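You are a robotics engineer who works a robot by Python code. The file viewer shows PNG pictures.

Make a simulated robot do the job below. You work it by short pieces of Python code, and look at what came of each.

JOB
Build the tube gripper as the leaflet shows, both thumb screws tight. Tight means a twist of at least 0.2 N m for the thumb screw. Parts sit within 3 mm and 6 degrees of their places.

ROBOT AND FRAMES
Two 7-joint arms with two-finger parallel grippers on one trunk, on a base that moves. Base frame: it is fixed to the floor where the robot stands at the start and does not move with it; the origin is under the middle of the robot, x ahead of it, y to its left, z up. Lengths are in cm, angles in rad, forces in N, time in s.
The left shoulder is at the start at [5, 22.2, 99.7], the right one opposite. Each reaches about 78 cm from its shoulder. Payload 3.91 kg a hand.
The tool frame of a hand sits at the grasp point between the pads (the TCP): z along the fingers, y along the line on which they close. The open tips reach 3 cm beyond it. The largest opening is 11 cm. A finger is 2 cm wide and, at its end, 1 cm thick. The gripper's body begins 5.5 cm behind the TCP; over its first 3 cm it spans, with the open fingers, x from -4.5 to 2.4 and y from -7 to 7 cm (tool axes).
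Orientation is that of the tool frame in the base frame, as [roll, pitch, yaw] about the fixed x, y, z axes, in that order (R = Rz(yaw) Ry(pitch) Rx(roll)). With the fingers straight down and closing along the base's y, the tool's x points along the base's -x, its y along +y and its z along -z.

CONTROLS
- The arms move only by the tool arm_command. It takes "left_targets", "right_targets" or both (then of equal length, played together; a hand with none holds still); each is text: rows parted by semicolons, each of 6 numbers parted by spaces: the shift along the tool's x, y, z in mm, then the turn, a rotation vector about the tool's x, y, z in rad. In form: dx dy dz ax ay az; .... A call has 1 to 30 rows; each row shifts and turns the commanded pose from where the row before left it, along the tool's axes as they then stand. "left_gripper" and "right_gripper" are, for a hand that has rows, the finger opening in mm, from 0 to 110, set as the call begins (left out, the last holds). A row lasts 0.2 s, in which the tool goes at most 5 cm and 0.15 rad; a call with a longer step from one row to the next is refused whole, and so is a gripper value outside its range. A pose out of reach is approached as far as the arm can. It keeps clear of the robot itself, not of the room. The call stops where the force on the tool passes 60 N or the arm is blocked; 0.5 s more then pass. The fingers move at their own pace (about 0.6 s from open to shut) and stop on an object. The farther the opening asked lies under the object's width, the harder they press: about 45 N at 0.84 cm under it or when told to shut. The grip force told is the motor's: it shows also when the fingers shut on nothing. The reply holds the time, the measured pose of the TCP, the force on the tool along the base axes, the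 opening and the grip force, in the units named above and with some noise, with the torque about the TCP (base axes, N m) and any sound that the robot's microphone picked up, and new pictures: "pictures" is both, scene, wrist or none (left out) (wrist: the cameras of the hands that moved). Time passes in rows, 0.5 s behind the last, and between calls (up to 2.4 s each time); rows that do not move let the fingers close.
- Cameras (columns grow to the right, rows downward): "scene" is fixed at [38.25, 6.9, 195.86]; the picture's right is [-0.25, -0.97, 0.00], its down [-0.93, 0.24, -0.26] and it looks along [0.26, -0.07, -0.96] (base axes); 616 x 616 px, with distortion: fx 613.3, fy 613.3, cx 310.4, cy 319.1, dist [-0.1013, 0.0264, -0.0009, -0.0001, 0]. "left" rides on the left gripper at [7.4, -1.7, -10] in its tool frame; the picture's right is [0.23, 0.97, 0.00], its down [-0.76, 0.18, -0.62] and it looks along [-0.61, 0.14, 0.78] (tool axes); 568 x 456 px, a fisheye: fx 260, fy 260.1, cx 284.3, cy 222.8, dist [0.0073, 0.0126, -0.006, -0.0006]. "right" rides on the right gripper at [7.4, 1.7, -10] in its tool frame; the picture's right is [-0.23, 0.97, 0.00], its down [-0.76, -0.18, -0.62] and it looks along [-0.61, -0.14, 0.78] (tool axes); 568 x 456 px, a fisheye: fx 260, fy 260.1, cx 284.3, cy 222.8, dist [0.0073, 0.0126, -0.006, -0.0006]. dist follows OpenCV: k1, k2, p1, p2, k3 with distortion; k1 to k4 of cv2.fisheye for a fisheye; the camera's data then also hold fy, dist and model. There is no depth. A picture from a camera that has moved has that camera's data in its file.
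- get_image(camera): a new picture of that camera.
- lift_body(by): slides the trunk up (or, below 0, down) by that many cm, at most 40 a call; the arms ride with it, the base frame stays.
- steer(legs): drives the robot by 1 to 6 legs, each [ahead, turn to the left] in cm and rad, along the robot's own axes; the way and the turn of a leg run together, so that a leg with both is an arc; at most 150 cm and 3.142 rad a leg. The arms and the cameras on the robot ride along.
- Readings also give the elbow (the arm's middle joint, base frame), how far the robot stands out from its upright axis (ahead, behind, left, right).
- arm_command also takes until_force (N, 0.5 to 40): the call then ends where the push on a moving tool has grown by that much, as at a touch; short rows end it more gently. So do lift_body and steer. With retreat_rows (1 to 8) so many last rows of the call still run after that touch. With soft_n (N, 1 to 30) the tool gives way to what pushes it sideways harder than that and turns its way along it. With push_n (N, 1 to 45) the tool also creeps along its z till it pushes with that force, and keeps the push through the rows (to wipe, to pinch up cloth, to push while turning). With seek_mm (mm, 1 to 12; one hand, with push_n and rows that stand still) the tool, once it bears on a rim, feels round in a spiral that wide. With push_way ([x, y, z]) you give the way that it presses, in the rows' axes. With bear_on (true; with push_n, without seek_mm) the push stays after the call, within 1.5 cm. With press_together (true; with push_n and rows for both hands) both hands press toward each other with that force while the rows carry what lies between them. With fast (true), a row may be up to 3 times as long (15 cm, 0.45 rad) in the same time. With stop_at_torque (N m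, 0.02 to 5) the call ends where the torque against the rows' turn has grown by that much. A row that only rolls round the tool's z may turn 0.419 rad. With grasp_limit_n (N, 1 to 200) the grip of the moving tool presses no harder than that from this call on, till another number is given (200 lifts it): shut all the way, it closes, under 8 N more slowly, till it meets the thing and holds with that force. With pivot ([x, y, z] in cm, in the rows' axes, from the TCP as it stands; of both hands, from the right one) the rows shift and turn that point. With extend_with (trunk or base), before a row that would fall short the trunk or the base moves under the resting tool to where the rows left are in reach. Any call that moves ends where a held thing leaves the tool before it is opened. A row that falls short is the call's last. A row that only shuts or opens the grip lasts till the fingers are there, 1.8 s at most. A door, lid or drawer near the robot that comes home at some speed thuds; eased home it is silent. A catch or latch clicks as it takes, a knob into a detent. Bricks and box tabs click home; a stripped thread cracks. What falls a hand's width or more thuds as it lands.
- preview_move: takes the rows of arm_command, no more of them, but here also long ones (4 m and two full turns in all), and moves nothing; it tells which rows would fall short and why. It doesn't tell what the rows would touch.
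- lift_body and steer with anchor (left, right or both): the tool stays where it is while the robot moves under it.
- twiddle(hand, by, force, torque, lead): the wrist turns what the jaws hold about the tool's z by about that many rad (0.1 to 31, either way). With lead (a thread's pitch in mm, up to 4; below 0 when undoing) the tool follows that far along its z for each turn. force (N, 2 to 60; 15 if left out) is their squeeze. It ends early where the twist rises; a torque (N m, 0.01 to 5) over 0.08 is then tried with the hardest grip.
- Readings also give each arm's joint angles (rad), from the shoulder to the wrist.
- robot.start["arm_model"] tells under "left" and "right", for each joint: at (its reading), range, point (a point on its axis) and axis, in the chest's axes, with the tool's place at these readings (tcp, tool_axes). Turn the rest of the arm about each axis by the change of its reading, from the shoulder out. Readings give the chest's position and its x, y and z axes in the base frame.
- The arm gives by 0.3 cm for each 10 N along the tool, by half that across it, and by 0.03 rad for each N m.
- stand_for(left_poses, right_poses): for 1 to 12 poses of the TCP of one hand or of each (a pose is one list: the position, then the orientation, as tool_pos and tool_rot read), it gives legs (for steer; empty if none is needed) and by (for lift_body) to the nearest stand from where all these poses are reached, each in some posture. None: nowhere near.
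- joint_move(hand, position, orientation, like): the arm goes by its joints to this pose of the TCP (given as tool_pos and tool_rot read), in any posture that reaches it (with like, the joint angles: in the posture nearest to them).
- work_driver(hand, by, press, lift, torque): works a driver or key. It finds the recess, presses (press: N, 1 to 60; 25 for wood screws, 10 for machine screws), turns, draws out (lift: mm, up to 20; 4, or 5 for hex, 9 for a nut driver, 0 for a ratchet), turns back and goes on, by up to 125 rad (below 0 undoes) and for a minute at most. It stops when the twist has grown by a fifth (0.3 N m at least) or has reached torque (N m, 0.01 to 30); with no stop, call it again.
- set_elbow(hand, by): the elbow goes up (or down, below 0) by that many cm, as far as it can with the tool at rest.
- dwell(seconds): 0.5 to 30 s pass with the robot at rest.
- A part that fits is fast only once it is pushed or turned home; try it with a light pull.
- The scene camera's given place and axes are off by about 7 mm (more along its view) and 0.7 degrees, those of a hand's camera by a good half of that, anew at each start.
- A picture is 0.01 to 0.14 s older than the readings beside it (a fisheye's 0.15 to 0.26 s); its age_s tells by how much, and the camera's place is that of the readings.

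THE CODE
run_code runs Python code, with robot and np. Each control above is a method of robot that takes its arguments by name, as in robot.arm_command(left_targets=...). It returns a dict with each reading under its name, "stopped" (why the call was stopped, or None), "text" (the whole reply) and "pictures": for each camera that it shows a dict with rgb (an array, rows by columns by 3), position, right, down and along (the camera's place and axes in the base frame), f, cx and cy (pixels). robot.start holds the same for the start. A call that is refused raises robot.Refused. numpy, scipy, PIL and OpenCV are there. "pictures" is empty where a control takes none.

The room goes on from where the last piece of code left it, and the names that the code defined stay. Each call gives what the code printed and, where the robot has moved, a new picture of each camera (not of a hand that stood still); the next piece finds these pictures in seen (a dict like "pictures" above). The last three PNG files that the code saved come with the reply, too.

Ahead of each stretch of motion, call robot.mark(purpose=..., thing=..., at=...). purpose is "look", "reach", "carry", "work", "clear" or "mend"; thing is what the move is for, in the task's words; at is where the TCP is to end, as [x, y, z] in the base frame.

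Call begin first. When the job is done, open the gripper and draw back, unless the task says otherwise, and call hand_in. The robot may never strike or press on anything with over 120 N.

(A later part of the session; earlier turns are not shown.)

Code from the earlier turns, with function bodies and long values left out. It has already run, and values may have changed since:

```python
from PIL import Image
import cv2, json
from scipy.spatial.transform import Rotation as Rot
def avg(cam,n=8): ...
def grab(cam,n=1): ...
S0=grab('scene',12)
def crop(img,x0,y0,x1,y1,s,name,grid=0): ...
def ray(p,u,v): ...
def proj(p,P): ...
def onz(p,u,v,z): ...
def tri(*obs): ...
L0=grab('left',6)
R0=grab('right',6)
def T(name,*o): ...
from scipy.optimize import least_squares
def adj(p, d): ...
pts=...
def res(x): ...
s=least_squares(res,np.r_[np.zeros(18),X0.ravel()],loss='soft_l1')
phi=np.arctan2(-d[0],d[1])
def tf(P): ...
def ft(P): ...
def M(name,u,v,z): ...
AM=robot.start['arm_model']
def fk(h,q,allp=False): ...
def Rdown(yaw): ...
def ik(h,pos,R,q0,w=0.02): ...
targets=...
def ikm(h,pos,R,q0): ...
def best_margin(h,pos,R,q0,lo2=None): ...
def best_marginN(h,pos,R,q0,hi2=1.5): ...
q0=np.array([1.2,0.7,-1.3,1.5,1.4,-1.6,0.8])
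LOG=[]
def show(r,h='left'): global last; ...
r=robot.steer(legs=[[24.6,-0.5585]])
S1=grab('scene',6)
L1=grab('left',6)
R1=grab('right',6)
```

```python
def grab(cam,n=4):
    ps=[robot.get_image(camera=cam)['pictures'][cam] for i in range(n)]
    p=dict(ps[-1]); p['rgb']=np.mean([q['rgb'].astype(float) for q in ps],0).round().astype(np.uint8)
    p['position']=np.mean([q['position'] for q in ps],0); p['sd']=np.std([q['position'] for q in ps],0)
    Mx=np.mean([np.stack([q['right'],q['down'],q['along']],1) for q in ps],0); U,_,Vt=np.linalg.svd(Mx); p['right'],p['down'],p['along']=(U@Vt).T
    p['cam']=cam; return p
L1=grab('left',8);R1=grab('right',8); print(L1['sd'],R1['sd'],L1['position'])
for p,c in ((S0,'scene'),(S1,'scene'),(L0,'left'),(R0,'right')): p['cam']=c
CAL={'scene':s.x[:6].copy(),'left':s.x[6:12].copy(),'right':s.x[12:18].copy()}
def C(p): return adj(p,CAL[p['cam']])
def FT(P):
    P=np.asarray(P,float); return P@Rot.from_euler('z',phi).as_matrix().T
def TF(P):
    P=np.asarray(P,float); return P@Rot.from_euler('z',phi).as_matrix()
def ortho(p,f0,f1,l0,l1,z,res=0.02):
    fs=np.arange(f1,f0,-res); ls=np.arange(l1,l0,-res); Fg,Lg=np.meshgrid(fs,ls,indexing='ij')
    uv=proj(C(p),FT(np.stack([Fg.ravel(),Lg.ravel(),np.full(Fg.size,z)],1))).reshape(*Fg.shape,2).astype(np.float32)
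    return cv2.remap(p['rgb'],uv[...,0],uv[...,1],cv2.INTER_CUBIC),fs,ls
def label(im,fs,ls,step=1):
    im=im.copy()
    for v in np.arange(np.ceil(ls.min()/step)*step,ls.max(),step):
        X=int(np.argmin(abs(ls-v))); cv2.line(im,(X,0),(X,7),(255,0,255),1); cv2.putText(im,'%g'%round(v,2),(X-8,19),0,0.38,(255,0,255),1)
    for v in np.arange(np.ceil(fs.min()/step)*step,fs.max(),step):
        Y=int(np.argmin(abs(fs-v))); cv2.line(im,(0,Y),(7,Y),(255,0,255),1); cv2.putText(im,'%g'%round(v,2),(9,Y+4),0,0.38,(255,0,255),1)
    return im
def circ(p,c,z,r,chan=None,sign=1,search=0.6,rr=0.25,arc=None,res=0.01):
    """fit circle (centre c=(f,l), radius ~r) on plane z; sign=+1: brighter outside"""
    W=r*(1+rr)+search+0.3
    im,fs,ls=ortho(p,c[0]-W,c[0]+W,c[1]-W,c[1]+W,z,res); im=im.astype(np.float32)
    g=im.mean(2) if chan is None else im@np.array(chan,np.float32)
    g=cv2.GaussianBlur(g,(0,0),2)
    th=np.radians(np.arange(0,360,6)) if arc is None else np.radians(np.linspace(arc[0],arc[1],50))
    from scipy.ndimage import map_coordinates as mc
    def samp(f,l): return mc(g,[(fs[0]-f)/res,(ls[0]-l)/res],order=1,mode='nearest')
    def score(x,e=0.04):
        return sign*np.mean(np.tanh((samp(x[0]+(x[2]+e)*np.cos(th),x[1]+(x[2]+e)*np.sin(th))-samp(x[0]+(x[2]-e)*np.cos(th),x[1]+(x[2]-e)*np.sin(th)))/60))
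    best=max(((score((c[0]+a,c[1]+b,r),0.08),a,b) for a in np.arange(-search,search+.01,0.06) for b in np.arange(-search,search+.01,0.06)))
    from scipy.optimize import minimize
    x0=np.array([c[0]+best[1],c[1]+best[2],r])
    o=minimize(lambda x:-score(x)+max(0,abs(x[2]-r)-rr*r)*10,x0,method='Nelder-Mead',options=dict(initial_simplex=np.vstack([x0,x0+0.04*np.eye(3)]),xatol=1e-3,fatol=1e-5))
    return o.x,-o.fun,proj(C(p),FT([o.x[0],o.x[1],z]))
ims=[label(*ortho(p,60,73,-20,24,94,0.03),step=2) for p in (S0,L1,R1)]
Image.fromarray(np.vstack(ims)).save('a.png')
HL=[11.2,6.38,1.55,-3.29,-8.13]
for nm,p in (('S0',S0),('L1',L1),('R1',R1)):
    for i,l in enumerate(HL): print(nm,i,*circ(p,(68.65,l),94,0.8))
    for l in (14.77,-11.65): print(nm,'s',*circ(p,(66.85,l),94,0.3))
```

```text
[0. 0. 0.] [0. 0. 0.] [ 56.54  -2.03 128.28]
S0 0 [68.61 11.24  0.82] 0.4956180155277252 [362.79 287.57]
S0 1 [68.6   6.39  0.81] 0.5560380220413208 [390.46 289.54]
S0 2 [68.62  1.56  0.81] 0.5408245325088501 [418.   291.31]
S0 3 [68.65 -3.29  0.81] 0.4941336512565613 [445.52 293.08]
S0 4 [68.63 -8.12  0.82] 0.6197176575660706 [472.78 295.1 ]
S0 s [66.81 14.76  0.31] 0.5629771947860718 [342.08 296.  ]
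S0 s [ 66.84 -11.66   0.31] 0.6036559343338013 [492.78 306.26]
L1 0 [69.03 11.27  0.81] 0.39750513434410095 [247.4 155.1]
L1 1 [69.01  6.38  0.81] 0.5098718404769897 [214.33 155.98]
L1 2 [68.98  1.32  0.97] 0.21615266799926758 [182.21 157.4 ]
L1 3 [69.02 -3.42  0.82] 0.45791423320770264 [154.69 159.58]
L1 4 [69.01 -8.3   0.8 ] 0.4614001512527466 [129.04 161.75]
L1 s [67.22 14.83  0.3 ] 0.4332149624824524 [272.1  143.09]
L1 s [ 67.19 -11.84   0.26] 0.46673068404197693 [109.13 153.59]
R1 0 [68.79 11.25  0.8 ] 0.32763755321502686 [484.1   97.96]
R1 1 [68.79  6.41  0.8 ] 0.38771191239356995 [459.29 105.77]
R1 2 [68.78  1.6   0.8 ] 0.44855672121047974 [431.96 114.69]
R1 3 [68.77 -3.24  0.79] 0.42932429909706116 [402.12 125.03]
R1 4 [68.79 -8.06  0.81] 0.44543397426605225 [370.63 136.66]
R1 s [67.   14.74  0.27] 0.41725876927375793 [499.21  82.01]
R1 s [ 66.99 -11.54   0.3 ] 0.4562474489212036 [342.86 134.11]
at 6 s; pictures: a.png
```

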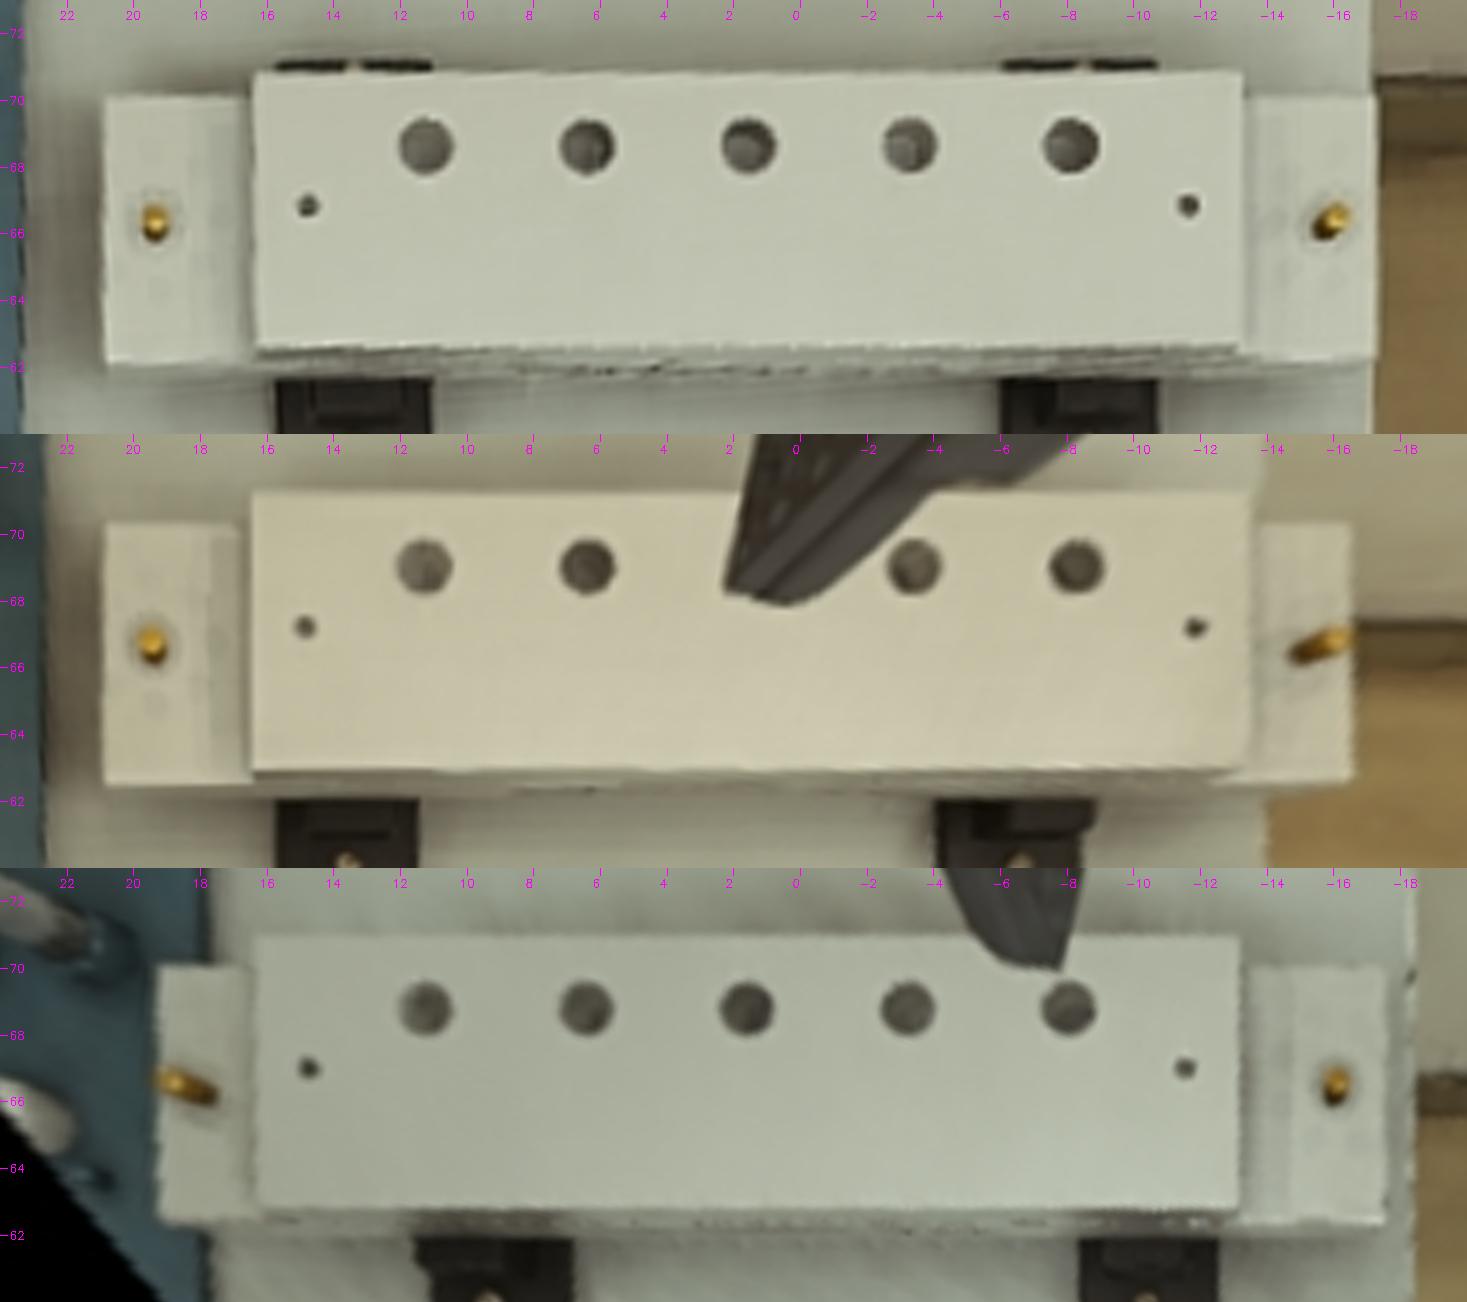

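```python
crop(L1,320,40,530,210,7,'a.png',10)
crop(L1,50,140,200,300,7,'b.png',10)
crop(L1,355,180,490,310,8,'c.png',10)
```

```text
at 6 s; pictures: a.png, b.png, c.png
```

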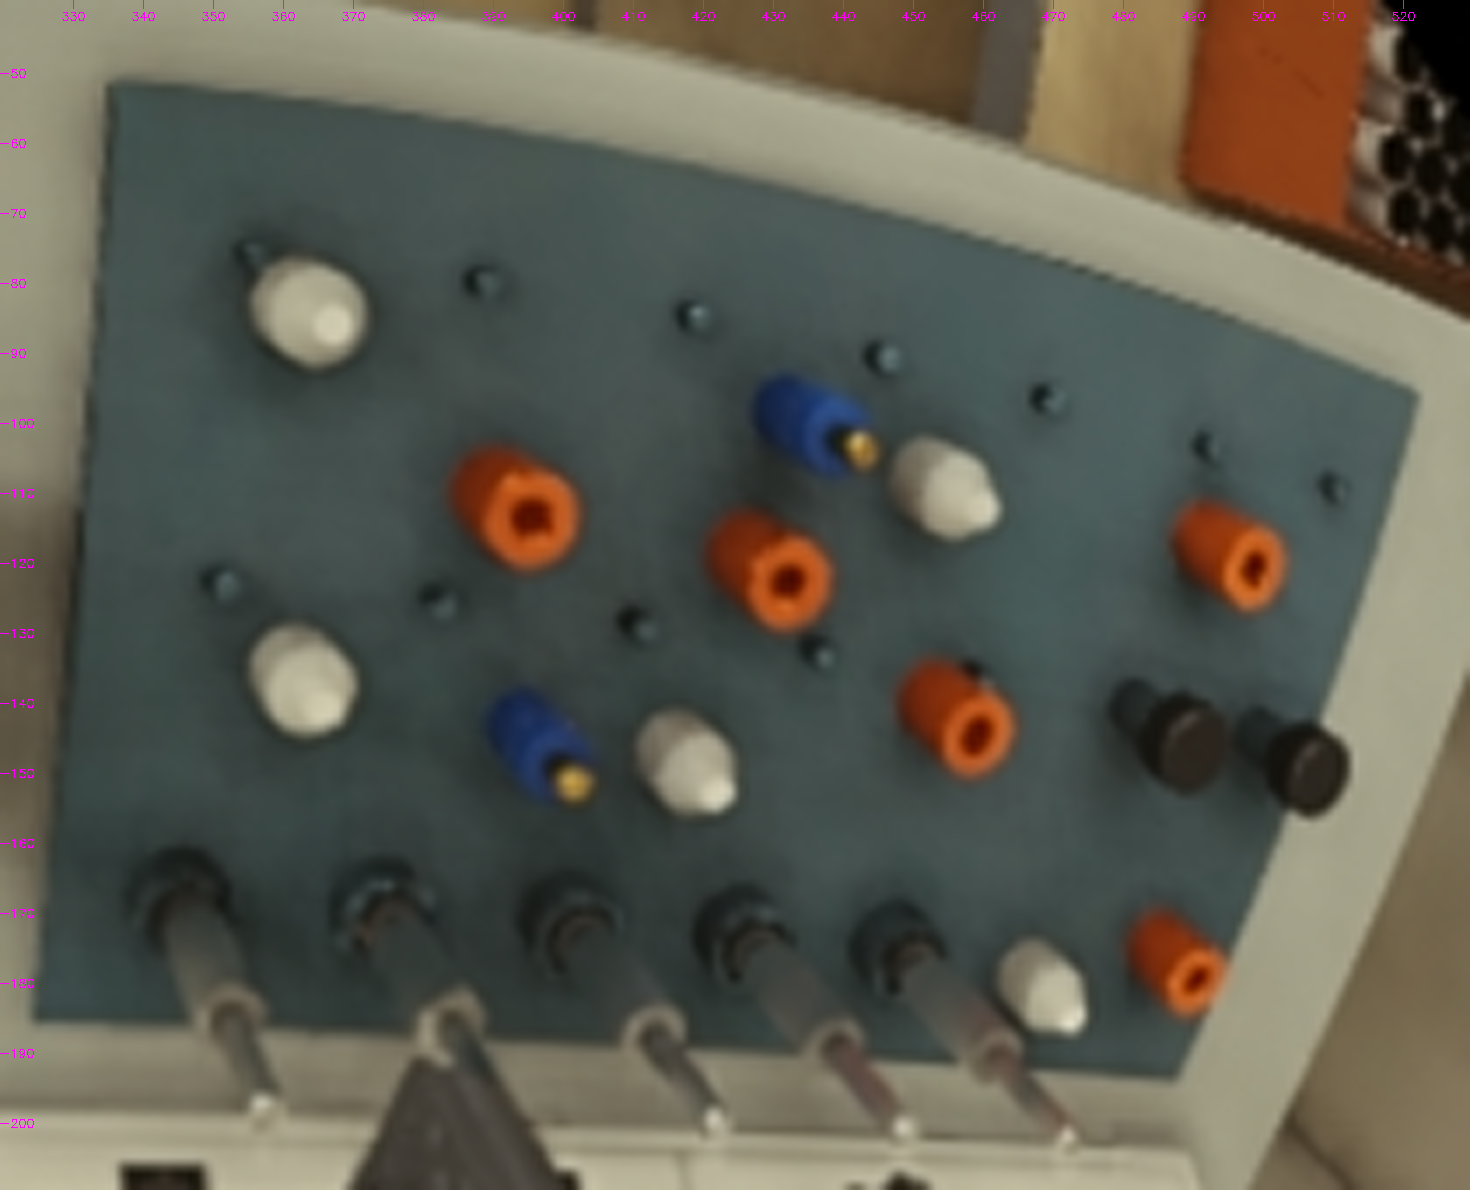

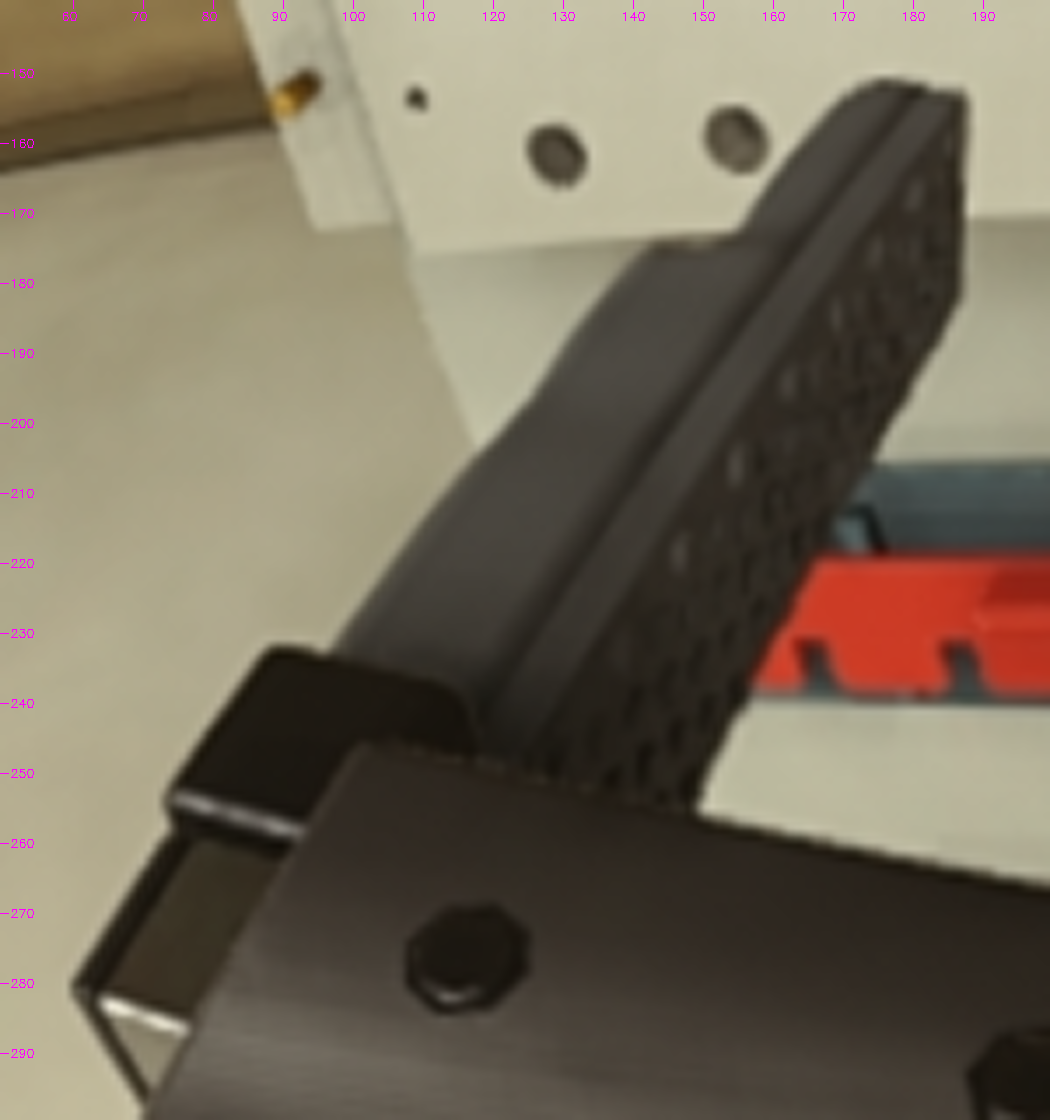

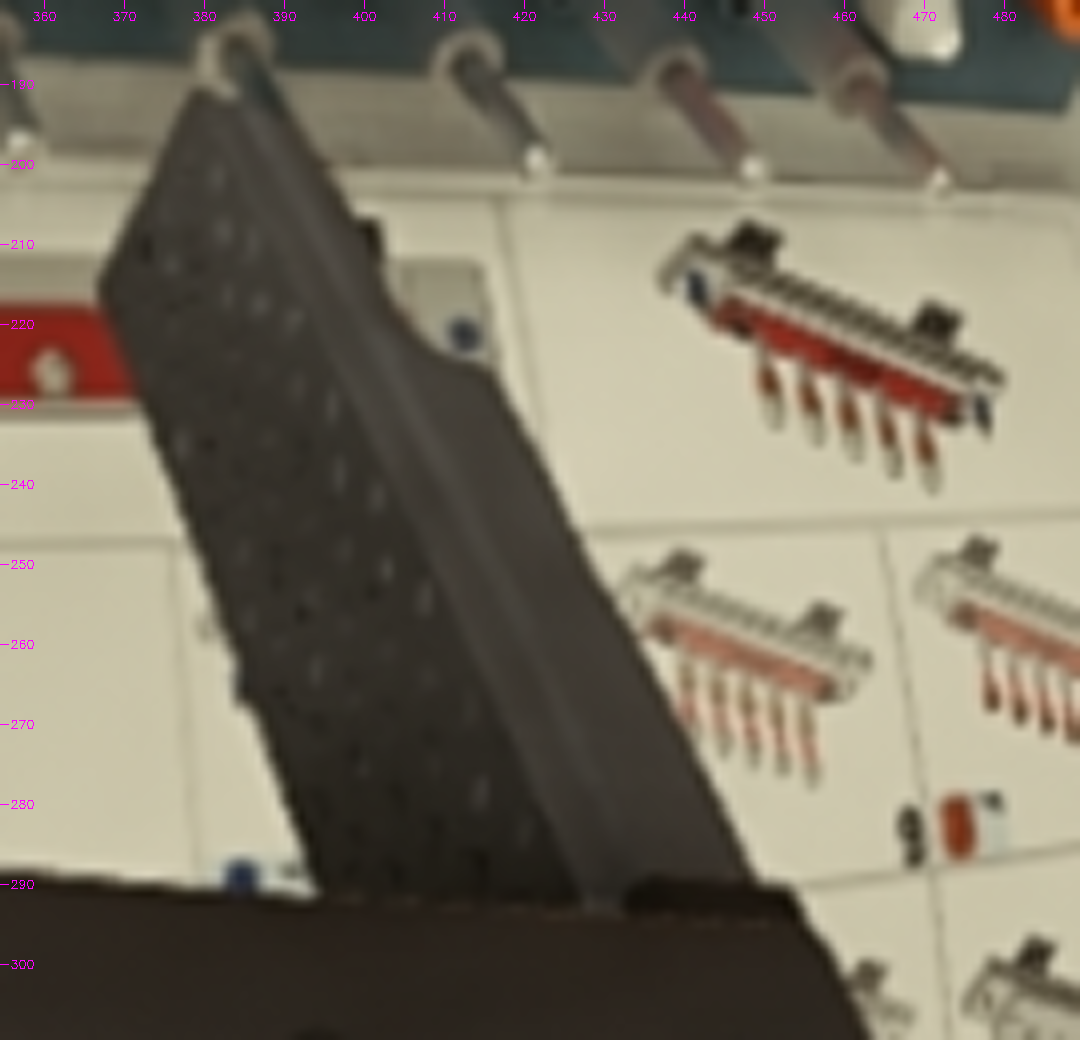

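```python
def camM(p): return np.stack([p['right'],p['down'],p['along']],1)
def toolR(r,h='left'): return Rot.from_euler('xyz',r[h+'_tool_rot']).as_matrix()
for p,rr in ((L0,robot.start),(L1,LOG[-1])):
    R=toolR(rr); print(np.round(R.T@(p['position']-np.array(rr['left_tool_pos'])),3), np.round(R.T@camM(p),4).T.tolist())
a_,b_=np.radians(13.2),np.radians(38.5)
rt=np.array([np.sin(a_),np.cos(a_),0]); al=np.array([-np.cos(a_)*np.sin(b_),np.sin(a_)*np.sin(b_),np.cos(b_)]); dn=np.cross(al,rt)
MOUNT=dict(L1); MOUNT.update(position=np.array([7.4,-1.735,-10.]),right=rt,down=dn,along=al); print(np.round([rt,dn,al],4).tolist())
IMG={'S0':S0,'L0':L0,'R0':R0,'L1':L1,'R1':R1}
OBS=[]  # (img, name, u, v, sigma)
key={0:'S0',1:'L0',2:'R0'}; ren={'h5':'h4','h4':'h3','h3':'h2'}
for n,os_ in pts.items():
    if n=='th': continue
    for c,u,v in os_:
        nn=ren.get(n,n)
        if c==0 and nn in('h4','h3','h2','sR'): continue
        OBS.append((key[c],nn,u,v,0.8))
for nm in ('S0','L1','R1'):
    p=IMG[nm]
    for i,l in enumerate(HL):
        if nm=='L1' and i==2: continue
        OBS.append((nm,'h%d'%i,*circ(p,(68.65,l),94,0.8)[2],0.2))
    for n,l in (('sL',14.77),('sR',-11.65)): OBS.append((nm,n,*circ(p,(66.85,l),94,0.3)[2],0.25))
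# sleeves' bores
SLpx={'sl1':((236.8,318.5),(395.3,113.2)),'sl3':((199.2,312.5),(432.1,122.4)),'sl4':((164.5,294.3),(458.6,144.2)),'sl2':((117.6,322.8),(498.5,120.3)),'sl5':((109.2,258.3),(490.1,179.2))}
OBS=[o for o in OBS if not(o[0]=='S0' and o[1] in SLpx)]
for n,(a,b) in SLpx.items(): OBS+= [('S0',n,*a,0.4),('L1',n,*b,0.4)]
for n,a,b in [('bl1',(229.7,285.4),(401.3,151.3)),('bl2',(194.2,330.6),(442.3,103.3)),('pt4',(275.2,248.8),(356.9,197.5)),('pt2',(214.6,244.6),(421.5,199.5)),('pt1',(184.5,243.1),(448.6,200.5)),('pt0',(154.9,241.3),(471.9,202)),
   ('ps4',(276.0,257),(352.7,184.7)),('ps2',(217.3,253),(413.0,186.8)),('ps1',(188.2,251),(439,188.5)),('ps0',(159.2,249.3),(461.8,190)),('th1',(125.1,295.1),(489.6,146.2)),('th2',(96.8,293.1),(507.2,149.8))]:
    OBS+=[('S0',n,*a,0.5),('L1',n,*b,0.6)]
for n,b in [('n1',(510,109.3)),('n2',(492,103.3)),('n3',(469.3,96.5)),('n4',(446,90.6)),('n5',(419,84.4)),('n6',(389,79.8)),('mc',(522.3,95.7))]: OBS.append(('L1',n,*b,0.7))
OBS+=[('L1','boltL',262,93.3,0.7),('L1','boltR',125,107.3,0.7),('R1','boltR',331.5,83,0.7),('R1','boltL',464.3,42,0.7),('L1','ph0',274.7,227.3,0.6),('S0','ph0',346,209.3,0.5),('R1','ph0',489.5,170,0.7),('R1','ph',370,215.7,0.7)]
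FOBS=[(1,-1,11.0,187.7,153),(-1,-1,11.0,186.8,182),(1,1,11.0,379,190.7),(-1,1,11.0,366.5,215)]
SAME=[['tcR','tcL'],['boltR','boltL'],['h0','h1','h2','h3','h4','sR','sL'],['sl1','sl2','sl3','sl4','sl5'],['n1','n2','n3','n4','n5','n6'],['bl1','bl2'],['pt0','pt1','pt2','pt4'],['ps0','ps1','ps2','ps4'],['th1','th2'],['ph','ph0']]
PT={}
def BA(fs=0.6,pose_sd=0.04,verbose=True):
    global CAL,PT,FP,DP
    cnt={}
    for o in OBS: cnt.setdefault(o[1],[]).append(o)
    names=[n for n in cnt if len(cnt[n])>=2]; idx={n:i for i,n in enumerate(names)}
    X0=np.array([FT(PT[n]) if n in PT else tri(*[(C(IMG[o[0]]),o[2],o[3]) for o in cnt[n]])[0] for n in names])
    ims=[k for k in IMG if any(o[0]==k for o in OBS)]; cs=['scene','left','right']
    by={k:[o for o in OBS if o[0]==k and o[1] in idx] for k in ims}
    by={k:(np.array([idx[o[1]] for o in v]),np.array([o[2:4] for o in v]),np.array([o[4] for o in v])[:,None]) for k,v in by.items()}
    fo=np.array(FOBS); ni=len(ims)
    def res(x):
        X=x[21+6*ni:].reshape(-1,3); r=[]
        for j,k in enumerate(ims):
            ci=cs.index(IMG[k]['cam']); dp=x[21+6*j:27+6*j]; q=adj(IMG[k],x[6*ci:6*ci+6]+dp); I,uv,sg=by[k]
            r.append(((proj(q,X[I])-uv)/sg).ravel()); r.append(dp/np.array([pose_sd]*3+[0.001]*3)*(100 if ci==0 else 1))
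        w,zt,yo=x[18:21]
        r.append(((proj(adj(MOUNT,x[6:12]),np.stack([fo[:,0]*w,fo[:,1]*(fo[:,2]/2+yo),np.full(len(fo),zt)],1))-fo[:,3:5])/fs).ravel())
        r.append([(w-1)/0.1,(zt-3)/0.1,yo/0.05])
        r+= [x[:6]/[.5,.5,.8,.008,.008,.008],x[6:12]/[.25,.25,.3,.005,.005,.005],x[12:18]/[.25,.25,.3,.005,.005,.005]]
        for g in SAME:
            g=[idx[n] for n in g if n in idx]
            if len(g)>1: r.append((X[g,2]-X[g,2].mean())/0.01)
        return np.concatenate(r)
    s=least_squares(res,np.r_[CAL['scene'],CAL['left'],CAL['right'],1,3,0,np.zeros(6*ni),X0.ravel()],loss='soft_l1',f_scale=1.5,x_scale='jac')
    for i,c in enumerate(cs): CAL[c]=s.x[6*i:6*i+6].copy()
    FP=s.x[18:21]; PT.update(zip(names,TF(s.x[21+6*ni:].reshape(-1,3)))); DP=dict(zip(ims,s.x[21:21+6*ni].reshape(-1,6)))
    sd=np.sqrt(np.diag(np.linalg.inv(s.jac.T@s.jac)))
    print('cost',round(s.cost,1),'n',len(s.fun)-len(s.x),'finger',FP); print(s.x[:18].reshape(3,6)*[1,1,1,57.3,57.3,57.3],'sd left',sd[6:12]*[1,1,1,57.3,57.3,57.3])
    if verbose:
        for k in ims: print(k,DP[k]*[1,1,1,57.3,57.3,57.3])
        for n in names: print(n,PT[n],sd[21+6*ni+3*idx[n]:][:3])
BA()
```

```text
[ 7.51 -1.73 -9.87] [[0.229, 0.9735, 0.0005], [-0.7614, 0.1794, -0.623], [-0.6064, 0.1423, 0.7823]]
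[  7.26  -1.82 -10.16] [[0.2284, 0.9736, 0.0012], [-0.7621, 0.1796, -0.6221], [-0.6058, 0.1412, 0.783]]
[[0.2284, 0.9736, 0.0], [-0.7619, 0.1787, -0.6225], [-0.6061, 0.1422, 0.7826]]
cost 18.7 n 146 finger [0.94 2.98 0.04]
[[ 0.12 -0.37 -0.    0.44  0.5   0.32]
 [ 0.08 -0.14  0.43 -0.54 -0.26  0.32]
 [-0.03  0.75  0.19 -0.09  0.03  0.02]] sd left [0.04 0.08 0.15 0.18 0.12 0.1 ]
S0 [ 0. -0. -0.  0.  0.  0.]
L0 [-0.    0.01 -0.02 -0.03 -0.02 -0.02]
R0 [-0.   -0.    0.01  0.01 -0.01  0.  ]
L1 [ 0.   -0.03  0.01  0.02  0.01  0.01]
R1 [ 0.    0.01 -0.01 -0.01  0.01 -0.  ]
tcR [ 52.65 -19.62  87.27] [0.15 0.21 0.3 ]
tcL [52.89 68.69 87.27] [0.27 0.24 0.3 ]
boltR [ 61.66 -10.2   88.48] [0.13 0.13 0.24]
boltL [61.7  13.07 88.49] [0.15 0.1  0.24]
sR [ 67.64 -11.88  93.95] [0.12 0.12 0.2 ]
h4 [69.46 -8.36 93.95] [0.12 0.11 0.2 ]
h3 [69.48 -3.49 93.95] [0.12 0.1  0.2 ]
h2 [69.48  1.4  93.95] [0.13 0.09 0.2 ]
mc [55.13 61.78 87.97] [0.24 0.21 0.31]
sl1 [63.31 33.15 90.39] [0.16 0.1  0.23]
sl2 [61.05 54.54 90.39] [0.19 0.15 0.23]
ph [ 86.25 -11.89  89.9 ] [0.23 0.19 0.28]
st [ 67.52 -16.48  93.18] [0.2  0.26 0.39]
n1 [58.58 58.85 88.42] [0.22 0.18 0.22]
n2 [58.54 53.63 88.42] [0.21 0.15 0.22]
n3 [58.52 47.78 88.42] [0.2  0.14 0.22]
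n4 [58.51 42.61 88.42] [0.19 0.13 0.22]
n5 [58.43 37.34 88.42] [0.18 0.12 0.22]
n6 [58.48 32.11 88.42] [0.17 0.11 0.22]
h0 [69.51 11.13 93.95] [0.13 0.08 0.2 ]
h1 [69.49  6.26 93.95] [0.13 0.08 0.2 ]
sL [67.71 14.68 93.95] [0.14 0.08 0.2 ]
sl3 [63.96 40.02 90.39] [0.17 0.11 0.23]
sl4 [67.   46.71 90.39] [0.19 0.13 0.23]
sl5 [73.26 58.02 90.39] [0.24 0.16 0.23]
bl1 [69.01 34.83 91.79] [0.21 0.12 0.32]
bl2 [60.24 40.23 91.79] [0.19 0.14 0.32]
pt4 [74.18 26.75 97.7 ] [0.18 0.1  0.24]
pt2 [74.22 37.32 97.7 ] [0.2  0.12 0.24]
pt1 [74.18 42.58 97.7 ] [0.21 0.13 0.24]
pt0 [74.21 47.79 97.7 ] [0.21 0.14 0.24]
ps4 [74.1  26.82 94.17] [0.19 0.11 0.27]
ps2 [74.1  37.31 94.17] [0.2  0.12 0.27]
ps1 [74.14 42.57 94.17] [0.21 0.13 0.27]
ps0 [74.13 47.81 94.17] [0.22 0.15 0.27]
th1 [66.17 53.78 90.93] [0.22 0.17 0.29]
th2 [66.18 59.05 90.93] [0.24 0.18 0.29]
ph0 [86.32 14.66 89.9 ] [0.23 0.13 0.28]
at 6 s; pictures: none, as the robot has not moved
```

```python
def MT(): return adj(MOUNT,CAL['left'])
def onx(u,v,x):
    o,d=ray(MT(),u,v); return o+d*(x-o[0])/d[0]
for uv in [(187.7,153),(176,151),(170,154),(156,173),(143,174),(126,196),(98,232),(88,232),(73,254),(389,189),(403,219),(416,226),(448,289)]: print(uv,onx(*uv,0.94))
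def state():
    r=LOG[-1]; return np.array(r['chest position']),Rot.from_euler('z',r['robot x, y, heading'][2]).as_matrix()
cp,cR=state()
def solveN(t,yaw=0,q0=np.array([1.2,0.7,-1.3,1.5,1.4,-1.6,0.8]),hi2=1.5):
    return best_marginN('left',cR.T@(FT(t)-cp),cR.T@Rdown(phi+yaw),q0,hi2)
qc=np.array(LOG[-1]['left_joint angles'])
for t in [(72,26.8,110),(70,26.8,112)]:
  for hi2 in (1.5,1.9):
    q,e,m=solveN(t,hi2=hi2); print(t,q,e,m,'elbow',TF(cp+cR@fk('left',q,True)[2][3]))
    for a in np.linspace(0,1,6):
        p_,R_=fk('left',qc+(q-qc)*a); print('   ',TF(cp+cR@p_),TF(cR@R_[:,2]))
```

```text
(187.7, 153) [ 0.94 -5.53  2.94]
(176, 151) [ 0.94 -6.23  2.98]
(170, 154) [ 0.94 -6.41  2.52]
(156, 173) [ 0.94 -6.32  0.43]
(143, 174) [ 0.94 -6.89  0.18]
(126, 196) [ 0.94 -6.84 -1.65]
(98, 232) [ 0.94 -6.87 -3.92]
(88, 232) [ 0.94 -7.27 -4.02]
(73, 254) [ 0.94 -7.25 -5.12]
(389, 189) [0.94 6.5  3.59]
(403, 219) [0.94 6.25 0.5 ]
(416, 226) [0.94 6.97 0.1 ]
(448, 289) [ 0.94  6.93 -4.09]
(72, 26.8, 110) [ 2.14  1.2  -1.99  1.81  1.79 -1.63  0.8 ] 0.004330731547859857 0.30186043121095074 elbow [ 50.54  46.01 126.76]
    [ 61.77  16.44 118.08] [ 0. -0. -1.]
    [ 64.12  28.01 119.38] [ 0.11 -0.11 -0.99]
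    [ 64.59  33.41 115.48] [ 0.11 -0.27 -0.96]
    [ 66.49  31.66 110.6 ] [ 0.04 -0.37 -0.93]
    [ 69.15  27.39 108.46] [-0.04 -0.29 -0.96]
    [ 72.   26.8 110. ] [ 0.  0. -1.]
(72, 26.8, 110) [ 2.14  1.2  -1.99  1.81  1.79 -1.63  0.8 ] 0.005201897166907872 0.3729623913465583 elbow [ 50.54  46.01 126.74]
    [ 61.77  16.44 118.08] [ 0. -0. -1.]
    [ 64.12  28.   119.38] [ 0.11 -0.11 -0.99]
    [ 64.59  33.41 115.49] [ 0.11 -0.27 -0.96]
    [ 66.49  31.67 110.61] [ 0.04 -0.37 -0.93]
    [ 69.15  27.41 108.46] [-0.04 -0.29 -0.96]
    [ 72.   26.8 110. ] [ 0.  0. -1.]
(70, 26.8, 112) [ 2.31  1.22 -2.1   1.88  1.85 -1.66  0.83] 0.009696386975018075 0.28304997904278784 elbow [ 49.17  46.58 127.93]
    [ 61.77  16.44 118.08] [ 0. -0. -1.]
    [ 63.57  28.06 119.55] [ 0.11 -0.11 -0.99]
    [ 63.67  32.98 115.83] [ 0.11 -0.29 -0.95]
    [ 65.35  30.75 111.51] [ 0.03 -0.39 -0.92]
    [ 67.66  26.61 110.04] [-0.04 -0.3  -0.95]
    [ 70.    26.81 112.  ] [ 0.  0. -1.]
(70, 26.8, 112) [ 2.32  1.21 -2.11  1.88  1.85 -1.65  0.83] 0.0055293667990620856 0.35255917157957306 elbow [ 49.14  46.56 128.04]
    [ 61.77  16.44 118.08] [ 0. -0. -1.]
    [ 63.57  28.07 119.54] [ 0.11 -0.11 -0.99]
    [ 63.67  32.95 115.8 ] [ 0.11 -0.29 -0.95]
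    [ 65.36  30.66 111.48] [ 0.03 -0.4  -0.92]
    [ 67.67  26.51 110.02] [-0.05 -0.3  -0.95]
    [ 70.   26.8 112. ] [ 0.  0. -1.]
at 6 s; pictures: none, as the robot has not moved
```

```python
t=np.array([72.5,26.8,108.])
q,e=ik('left',cR.T@(FT(t)-cp),cR.T@Rdown(phi),np.array([1.7,1.25,-1.6,1.8,1.7,-1.75,0.8])); print(q,e)
robot.mark(purpose='reach',thing='pin',at=FT([74.1,26.8,94.9]).round(1).tolist())
r=robot.joint_move(hand='left',position=FT(t).tolist(),orientation=Rot.from_matrix(Rdown(phi)).as_euler('xyz').tolist(),like=q.tolist()); show(r)
def truepose(p):
    R=camM(p)@camM(MOUNT).T; return p['position']-R@MOUNT['position'],R
def rotdeg(R): return np.degrees(Rot.from_matrix(Rot.from_euler('z',-phi).as_matrix()@R@np.diag([-1.,1,-1])).as_rotvec())
def look(name=None,n=4):
    p=grab('left',n); P,R=truepose(p); print('cam-derived TCP',TF(P),rotdeg(R))
    if name: IMG[name]=p
    return p
L2=look('L2'); crop(L2,170,30,520,300,4,'a.png',20)
```

```text
[ 1.74  1.22 -1.57  1.81  1.67 -1.71  0.81] 7.711393062306088e-07
t 10.5 stopped: None
left tf [ 72.4   26.85 107.82] rot(deg) [0.15 0.11 0.04] F(tf) [-1.17  0.66 -1.8 ] T [-0.   -0.05  0.01] w 11.0 gf 0.1 q [1.599, 1.223, -1.408, 1.812, 1.627, -1.754, 0.815]
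cam-derived TCP [ 72.51  26.75 107.85] [0.11 0.14 0.14]
at 10 s; pictures: scene, left, a.png
```

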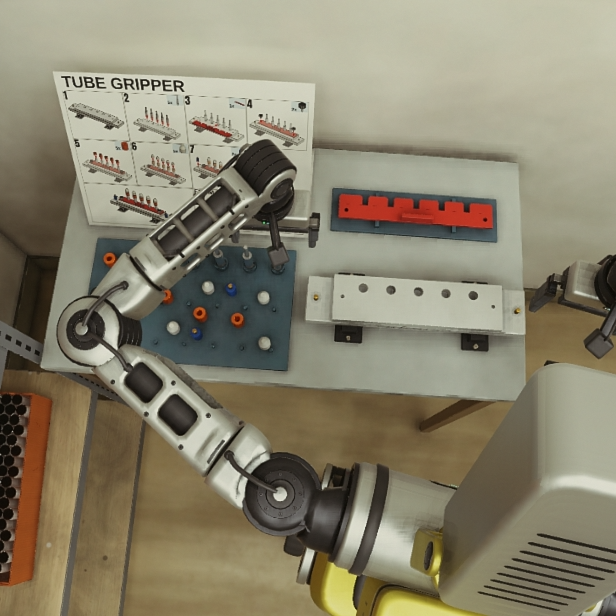

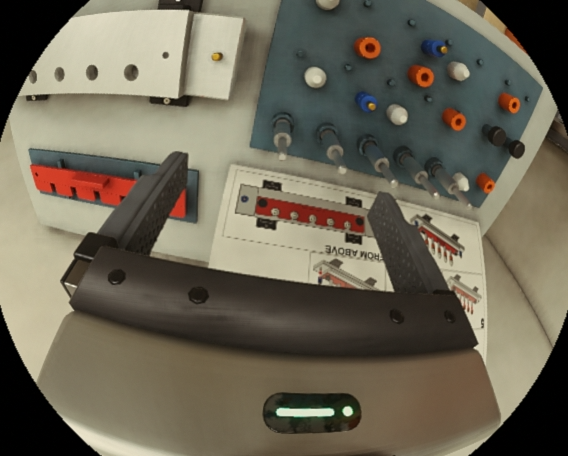

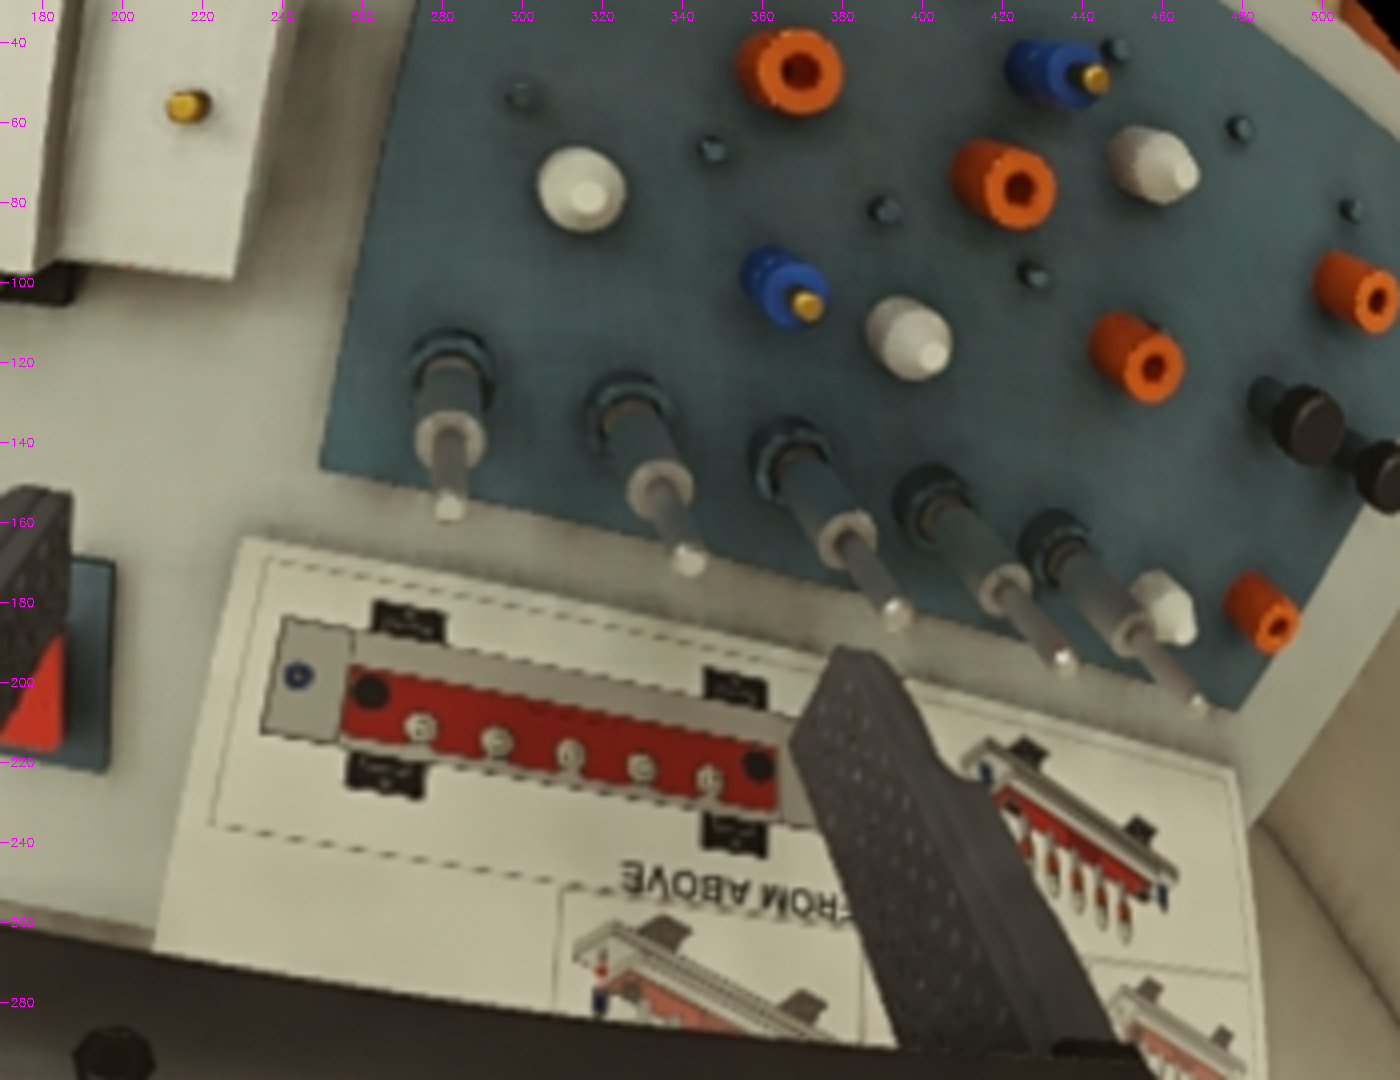

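```python
TILES=[]
def meas(img,name,r,c=None,sg=0.3,add=True,**k):
    p=IMG[img]; c=PT[name] if c is None else np.array(c,float)
    x,sc,uv=circ(p,c[:2],c[2],r,**k)
    W=max(1.3,r+0.6); im,fs,ls=ortho(p,x[0]-W,x[0]+W,x[1]-W,x[1]+W,c[2],2*W/200); im=np.ascontiguousarray(im[:200,:200])
    for a in np.radians(np.arange(0,360,15)): cv2.circle(im,(int(round(100+x[2]/W*100*np.cos(a))),int(round(100+x[2]/W*100*np.sin(a)))),1,(0,255,0),-1)
    cv2.putText(im,img+' '+name,(2,12),0,0.45,(255,0,255),1); TILES.append(im)
    print(img,name,np.round(x,3),'d',x[:2]-c[:2],'sc',round(sc,2))
    if add:
        OBS[:]=[o for o in OBS if not(o[0]==img and o[1]==name)]; OBS.append((img,name,*uv,sg))
    return x
def tiles(name='a.png',n=7):
    global TILES
    T_=TILES+[np.zeros((200,200,3),np.uint8)]*(-len(TILES)%n)
    Image.fromarray(np.vstack([np.hstack(T_[i:i+n]) for i in range(0,len(T_),n)])).save(name); TILES=[]
PT['ps3']=(PT['ps2']+PT['ps4'])/2; PT['pt3']=(PT['pt2']+PT['pt4'])/2
SAME[6].append('pt3');SAME[7].append('ps3')
for n in ('h0','h1','h2'): meas('L2',n,0.8,sg=0.25)
meas('L2','sL',0.3,sg=0.25)
for im_ in ('S0','L1','L2'):
    for n in ('sl1','sl2','sl3','sl4','sl5'): meas(im_,n,0.42,chan=[1,0.5,0],search=0.35)
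for im_ in ('S0','L1','L2'):
    for i in range(5):
        if im_=='L1' and i==3: continue
        meas(im_,'ps%d'%i,0.75,sign=-1,search=0.3,rr=0.08,sg=0.4,chan=[1,0,0])
tiles()
```

```text
L2 h0 [69.29 11.31  0.83] d [-0.22  0.18] sc 0.66
L2 h1 [69.29  6.44  0.82] d [-0.2   0.18] sc 0.65
L2 h2 [69.28  1.57  0.83] d [-0.19  0.18] sc 0.5
L2 sL [67.49 14.86  0.31] d [-0.22  0.18] sc 0.75
S0 sl1 [63.32 33.13  0.48] d [ 0.   -0.02] sc 0.64
S0 sl2 [61.04 54.55  0.49] d [-0.02  0.01] sc 0.66
S0 sl3 [63.94 40.03  0.49] d [-0.02  0.02] sc 0.64
S0 sl4 [66.97 46.75  0.47] d [-0.03  0.04] sc 0.64
S0 sl5 [73.27 58.09  0.43] d [0.02 0.07] sc 0.63
L1 sl1 [63.35 33.19  0.45] d [0.04 0.04] sc 0.49
L1 sl2 [61.19 54.6   0.43] d [0.14 0.06] sc 0.47
L1 sl3 [64.01 40.03  0.43] d [0.05 0.02] sc 0.5
L1 sl4 [67.13 46.8   0.5 ] d [0.13 0.09] sc 0.45
L1 sl5 [73.34 58.09  0.41] d [0.08 0.07] sc 0.37
L2 sl1 [63.03 33.3   0.51] d [-0.28  0.15] sc 0.66
L2 sl2 [60.74 54.75  0.44] d [-0.32  0.21] sc 0.61
L2 sl3 [63.67 40.17  0.47] d [-0.29  0.15] sc 0.63
L2 sl4 [66.7  46.9   0.45] d [-0.3   0.19] sc 0.56
L2 sl5 [72.99 58.24  0.43] d [-0.26  0.22] sc 0.45
S0 ps0 [74.14 47.81  0.81] d [0. 0.] sc 0.28
S0 ps1 [74.17 42.55  0.8 ] d [ 0.03 -0.02] sc 0.18
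S0 ps2 [74.12 37.3   0.81] d [ 0.02 -0.01] sc 0.24
S0 ps3 [74.12 32.04  0.81] d [ 0.02 -0.03] sc 0.32
S0 ps4 [74.12 26.8   0.79] d [ 0.02 -0.02] sc 0.28
L1 ps0 [73.99 47.82  0.69] d [-0.14  0.01] sc 0.08
L1 ps1 [74.21 42.59  0.79] d [0.07 0.01] sc 0.07
L1 ps2 [74.19 37.32  0.81] d [0.09 0.  ] sc 0.15
L1 ps4 [74.12 26.75  0.78] d [ 0.02 -0.07] sc 0.09
L2 ps0 [73.97 47.81  0.75] d [-0.17 -0.01] sc 0.14
L2 ps1 [73.87 42.66  0.81] d [-0.27  0.09] sc 0.28
L2 ps2 [73.87 37.41  0.81] d [-0.24  0.1 ] sc 0.31
L2 ps3 [73.88 32.16  0.81] d [-0.23  0.09] sc 0.33
L2 ps4 [73.89 26.9   0.81] d [-0.21  0.08] sc 0.37
at 10 s; pictures: a.png
```

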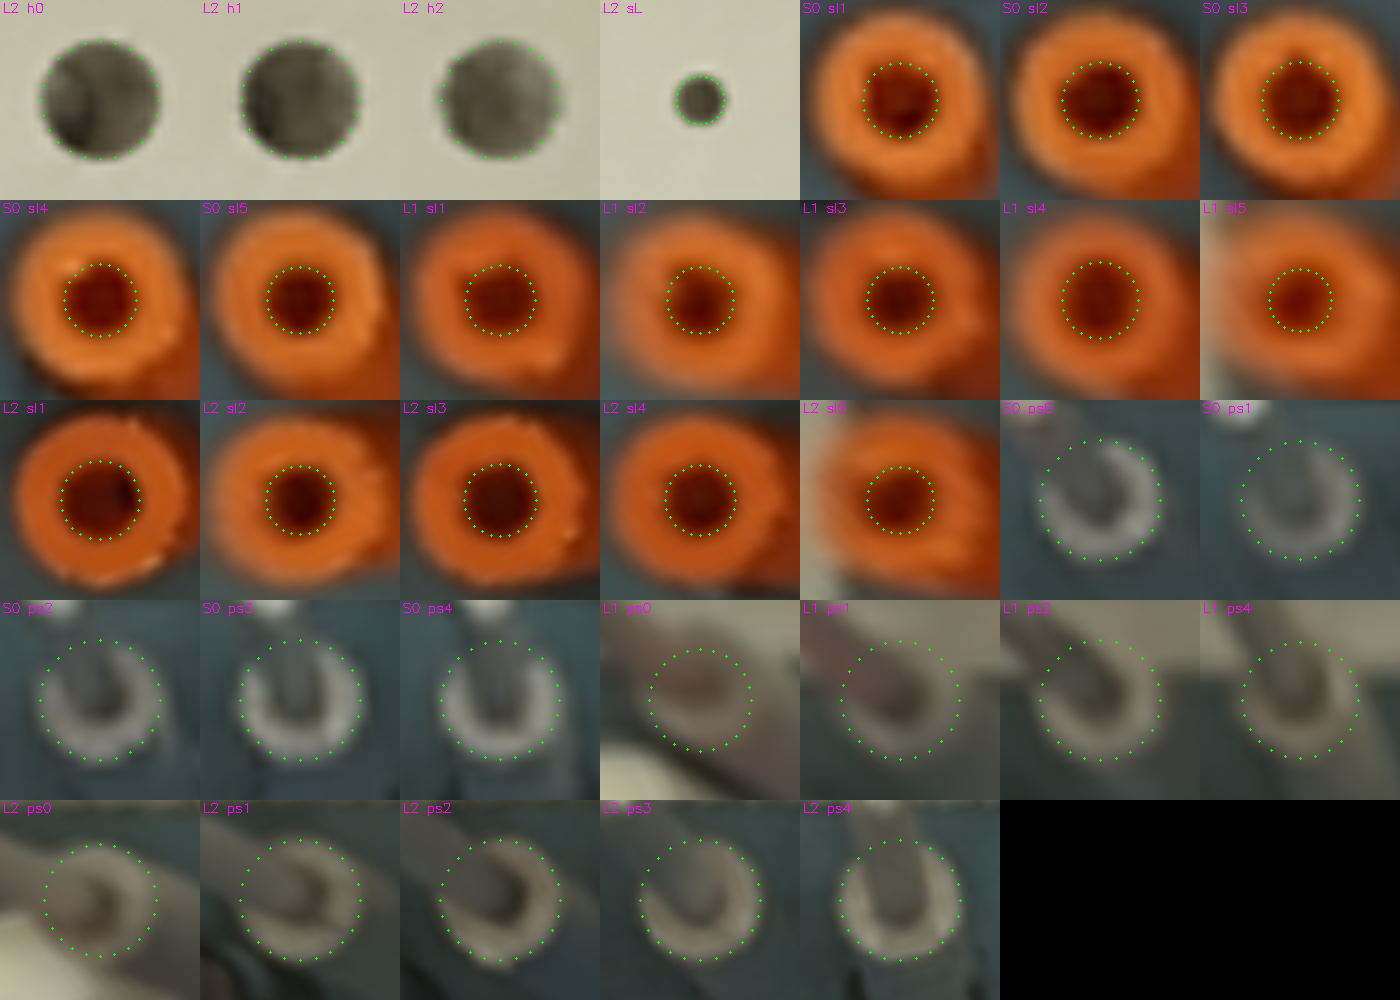

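```python
print(robot.start['pictures']['left']['position'],L0['position'])
print(seen['left']['position'],L2['position'],seen['left']['age_s'])
OBS[:]=[o for o in OBS if not(o[0] in('L1','L2') and o[1]=='ps0')]+[('L1','ps0',461.8,190,0.6)]
for n,uv in [('pt4',(281.8,156.3)),('pt3',(341.6,169.6)),('pt2',(393.5,182.8)),('pt1',(435.6,194.3)),('pt0',(469,205.5)),('bl1',(371.2,105.7)),('bl2',(443.2,49)),('n5',(448.7,42)),('n4',(480,61.7)),('n3',(507.6,82))]: OBS.append(('L2',n,*uv,0.7))
OBS.append(('S0','pt3',245,247,0.5))
BA(pose_sd=0.08)
```

```text
[ 25.85  21.12 128.06] [ 25.85  21.12 128.06]
[ 69.71   2.72 117.87] [ 69.71   2.72 117.87] 0.219
cost 338.0 n 192 finger [0.94 2.98 0.05]
[[ 0.07 -0.39  0.24  0.36  0.5   0.21]
 [ 0.06 -0.13  0.4  -0.52 -0.17  0.26]
 [ 0.04  0.6   0.14 -0.17  0.1  -0.06]] sd left [0.04 0.07 0.16 0.15 0.12 0.1 ]
S0 [ 0. -0.  0.  0.  0.  0.]
L0 [ 0.02  0.03 -0.06 -0.02 -0.01 -0.  ]
R0 [-0.01  0.01  0.04 -0.   -0.01  0.01]
L1 [ 0.06 -0.14 -0.    0.04  0.04 -0.02]
R1 [ 0.01  0.02 -0.03 -0.    0.01 -0.01]
L2 [-0.1   0.01  0.04 -0.02 -0.03  0.01]
tcR [ 52.58 -19.44  87.39] [0.16 0.23 0.31]
tcL [52.66 68.58 87.39] [0.24 0.23 0.31]
boltR [ 61.58 -10.06  88.54] [0.13 0.13 0.24]
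boltL [61.57 13.14 88.54] [0.14 0.11 0.24]
sR [ 67.54 -11.72  93.99] [0.12 0.12 0.19]
h4 [69.35 -8.21 93.99] [0.12 0.11 0.19]
h3 [69.36 -3.35 93.99] [0.12 0.11 0.19]
h2 [69.35  1.52 93.99] [0.11 0.1  0.19]
mc [54.88 61.67 88.12] [0.21 0.2  0.3 ]
sl1 [63.09 33.13 90.6 ] [0.13 0.09 0.2 ]
sl2 [60.8  54.43 90.59] [0.15 0.14 0.2 ]
ph [ 86.09 -11.7   89.97] [0.22 0.19 0.28]
st [ 67.42 -16.29  93.27] [0.2  0.26 0.39]
n1 [58.34 58.77 88.52] [0.19 0.19 0.23]
n2 [58.31 53.59 88.52] [0.18 0.16 0.23]
n3 [58.41 47.99 88.52] [0.19 0.18 0.23]
n4 [58.42 42.85 88.52] [0.19 0.17 0.23]
n5 [58.36 37.6  88.52] [0.18 0.16 0.23]
n6 [58.31 32.13 88.52] [0.15 0.12 0.23]
h0 [69.35 11.23 93.99] [0.11 0.08 0.19]
h1 [69.35  6.37 93.99] [0.11 0.09 0.19]
sL [67.55 14.76 93.99] [0.11 0.08 0.19]
bl1 [68.78 34.83 91.86] [0.15 0.11 0.25]
bl2 [60.05 40.21 91.86] [0.14 0.13 0.25]
pt4 [73.95 26.81 97.84] [0.14 0.09 0.22]
pt2 [73.93 37.3  97.84] [0.16 0.11 0.22]
pt1 [73.85 42.53 97.84] [0.17 0.12 0.22]
pt0 [73.87 47.76 97.84] [0.18 0.14 0.22]
th1 [65.9  53.69 91.07] [0.2  0.17 0.28]
th2 [65.9  58.94 91.07] [0.21 0.18 0.28]
ph0 [86.09 14.77 89.97] [0.21 0.13 0.28]
sl3 [63.71 39.96 90.59] [0.13 0.1  0.2 ]
sl4 [66.72 46.66 90.59] [0.15 0.12 0.2 ]
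sl5 [72.95 57.95 90.59] [0.18 0.15 0.2 ]
ps0 [73.87 47.79 94.23] [0.18 0.13 0.22]
ps1 [73.9  42.55 94.23] [0.16 0.12 0.22]
ps2 [73.89 37.3  94.23] [0.16 0.11 0.22]
ps3 [73.9  32.05 94.23] [0.15 0.1  0.22]
ps4 [73.9  26.81 94.23] [0.14 0.09 0.22]
pt3 [73.95 32.05 97.84] [0.15 0.1  0.22]
at 10 s; pictures: none, as the robot has not moved
```

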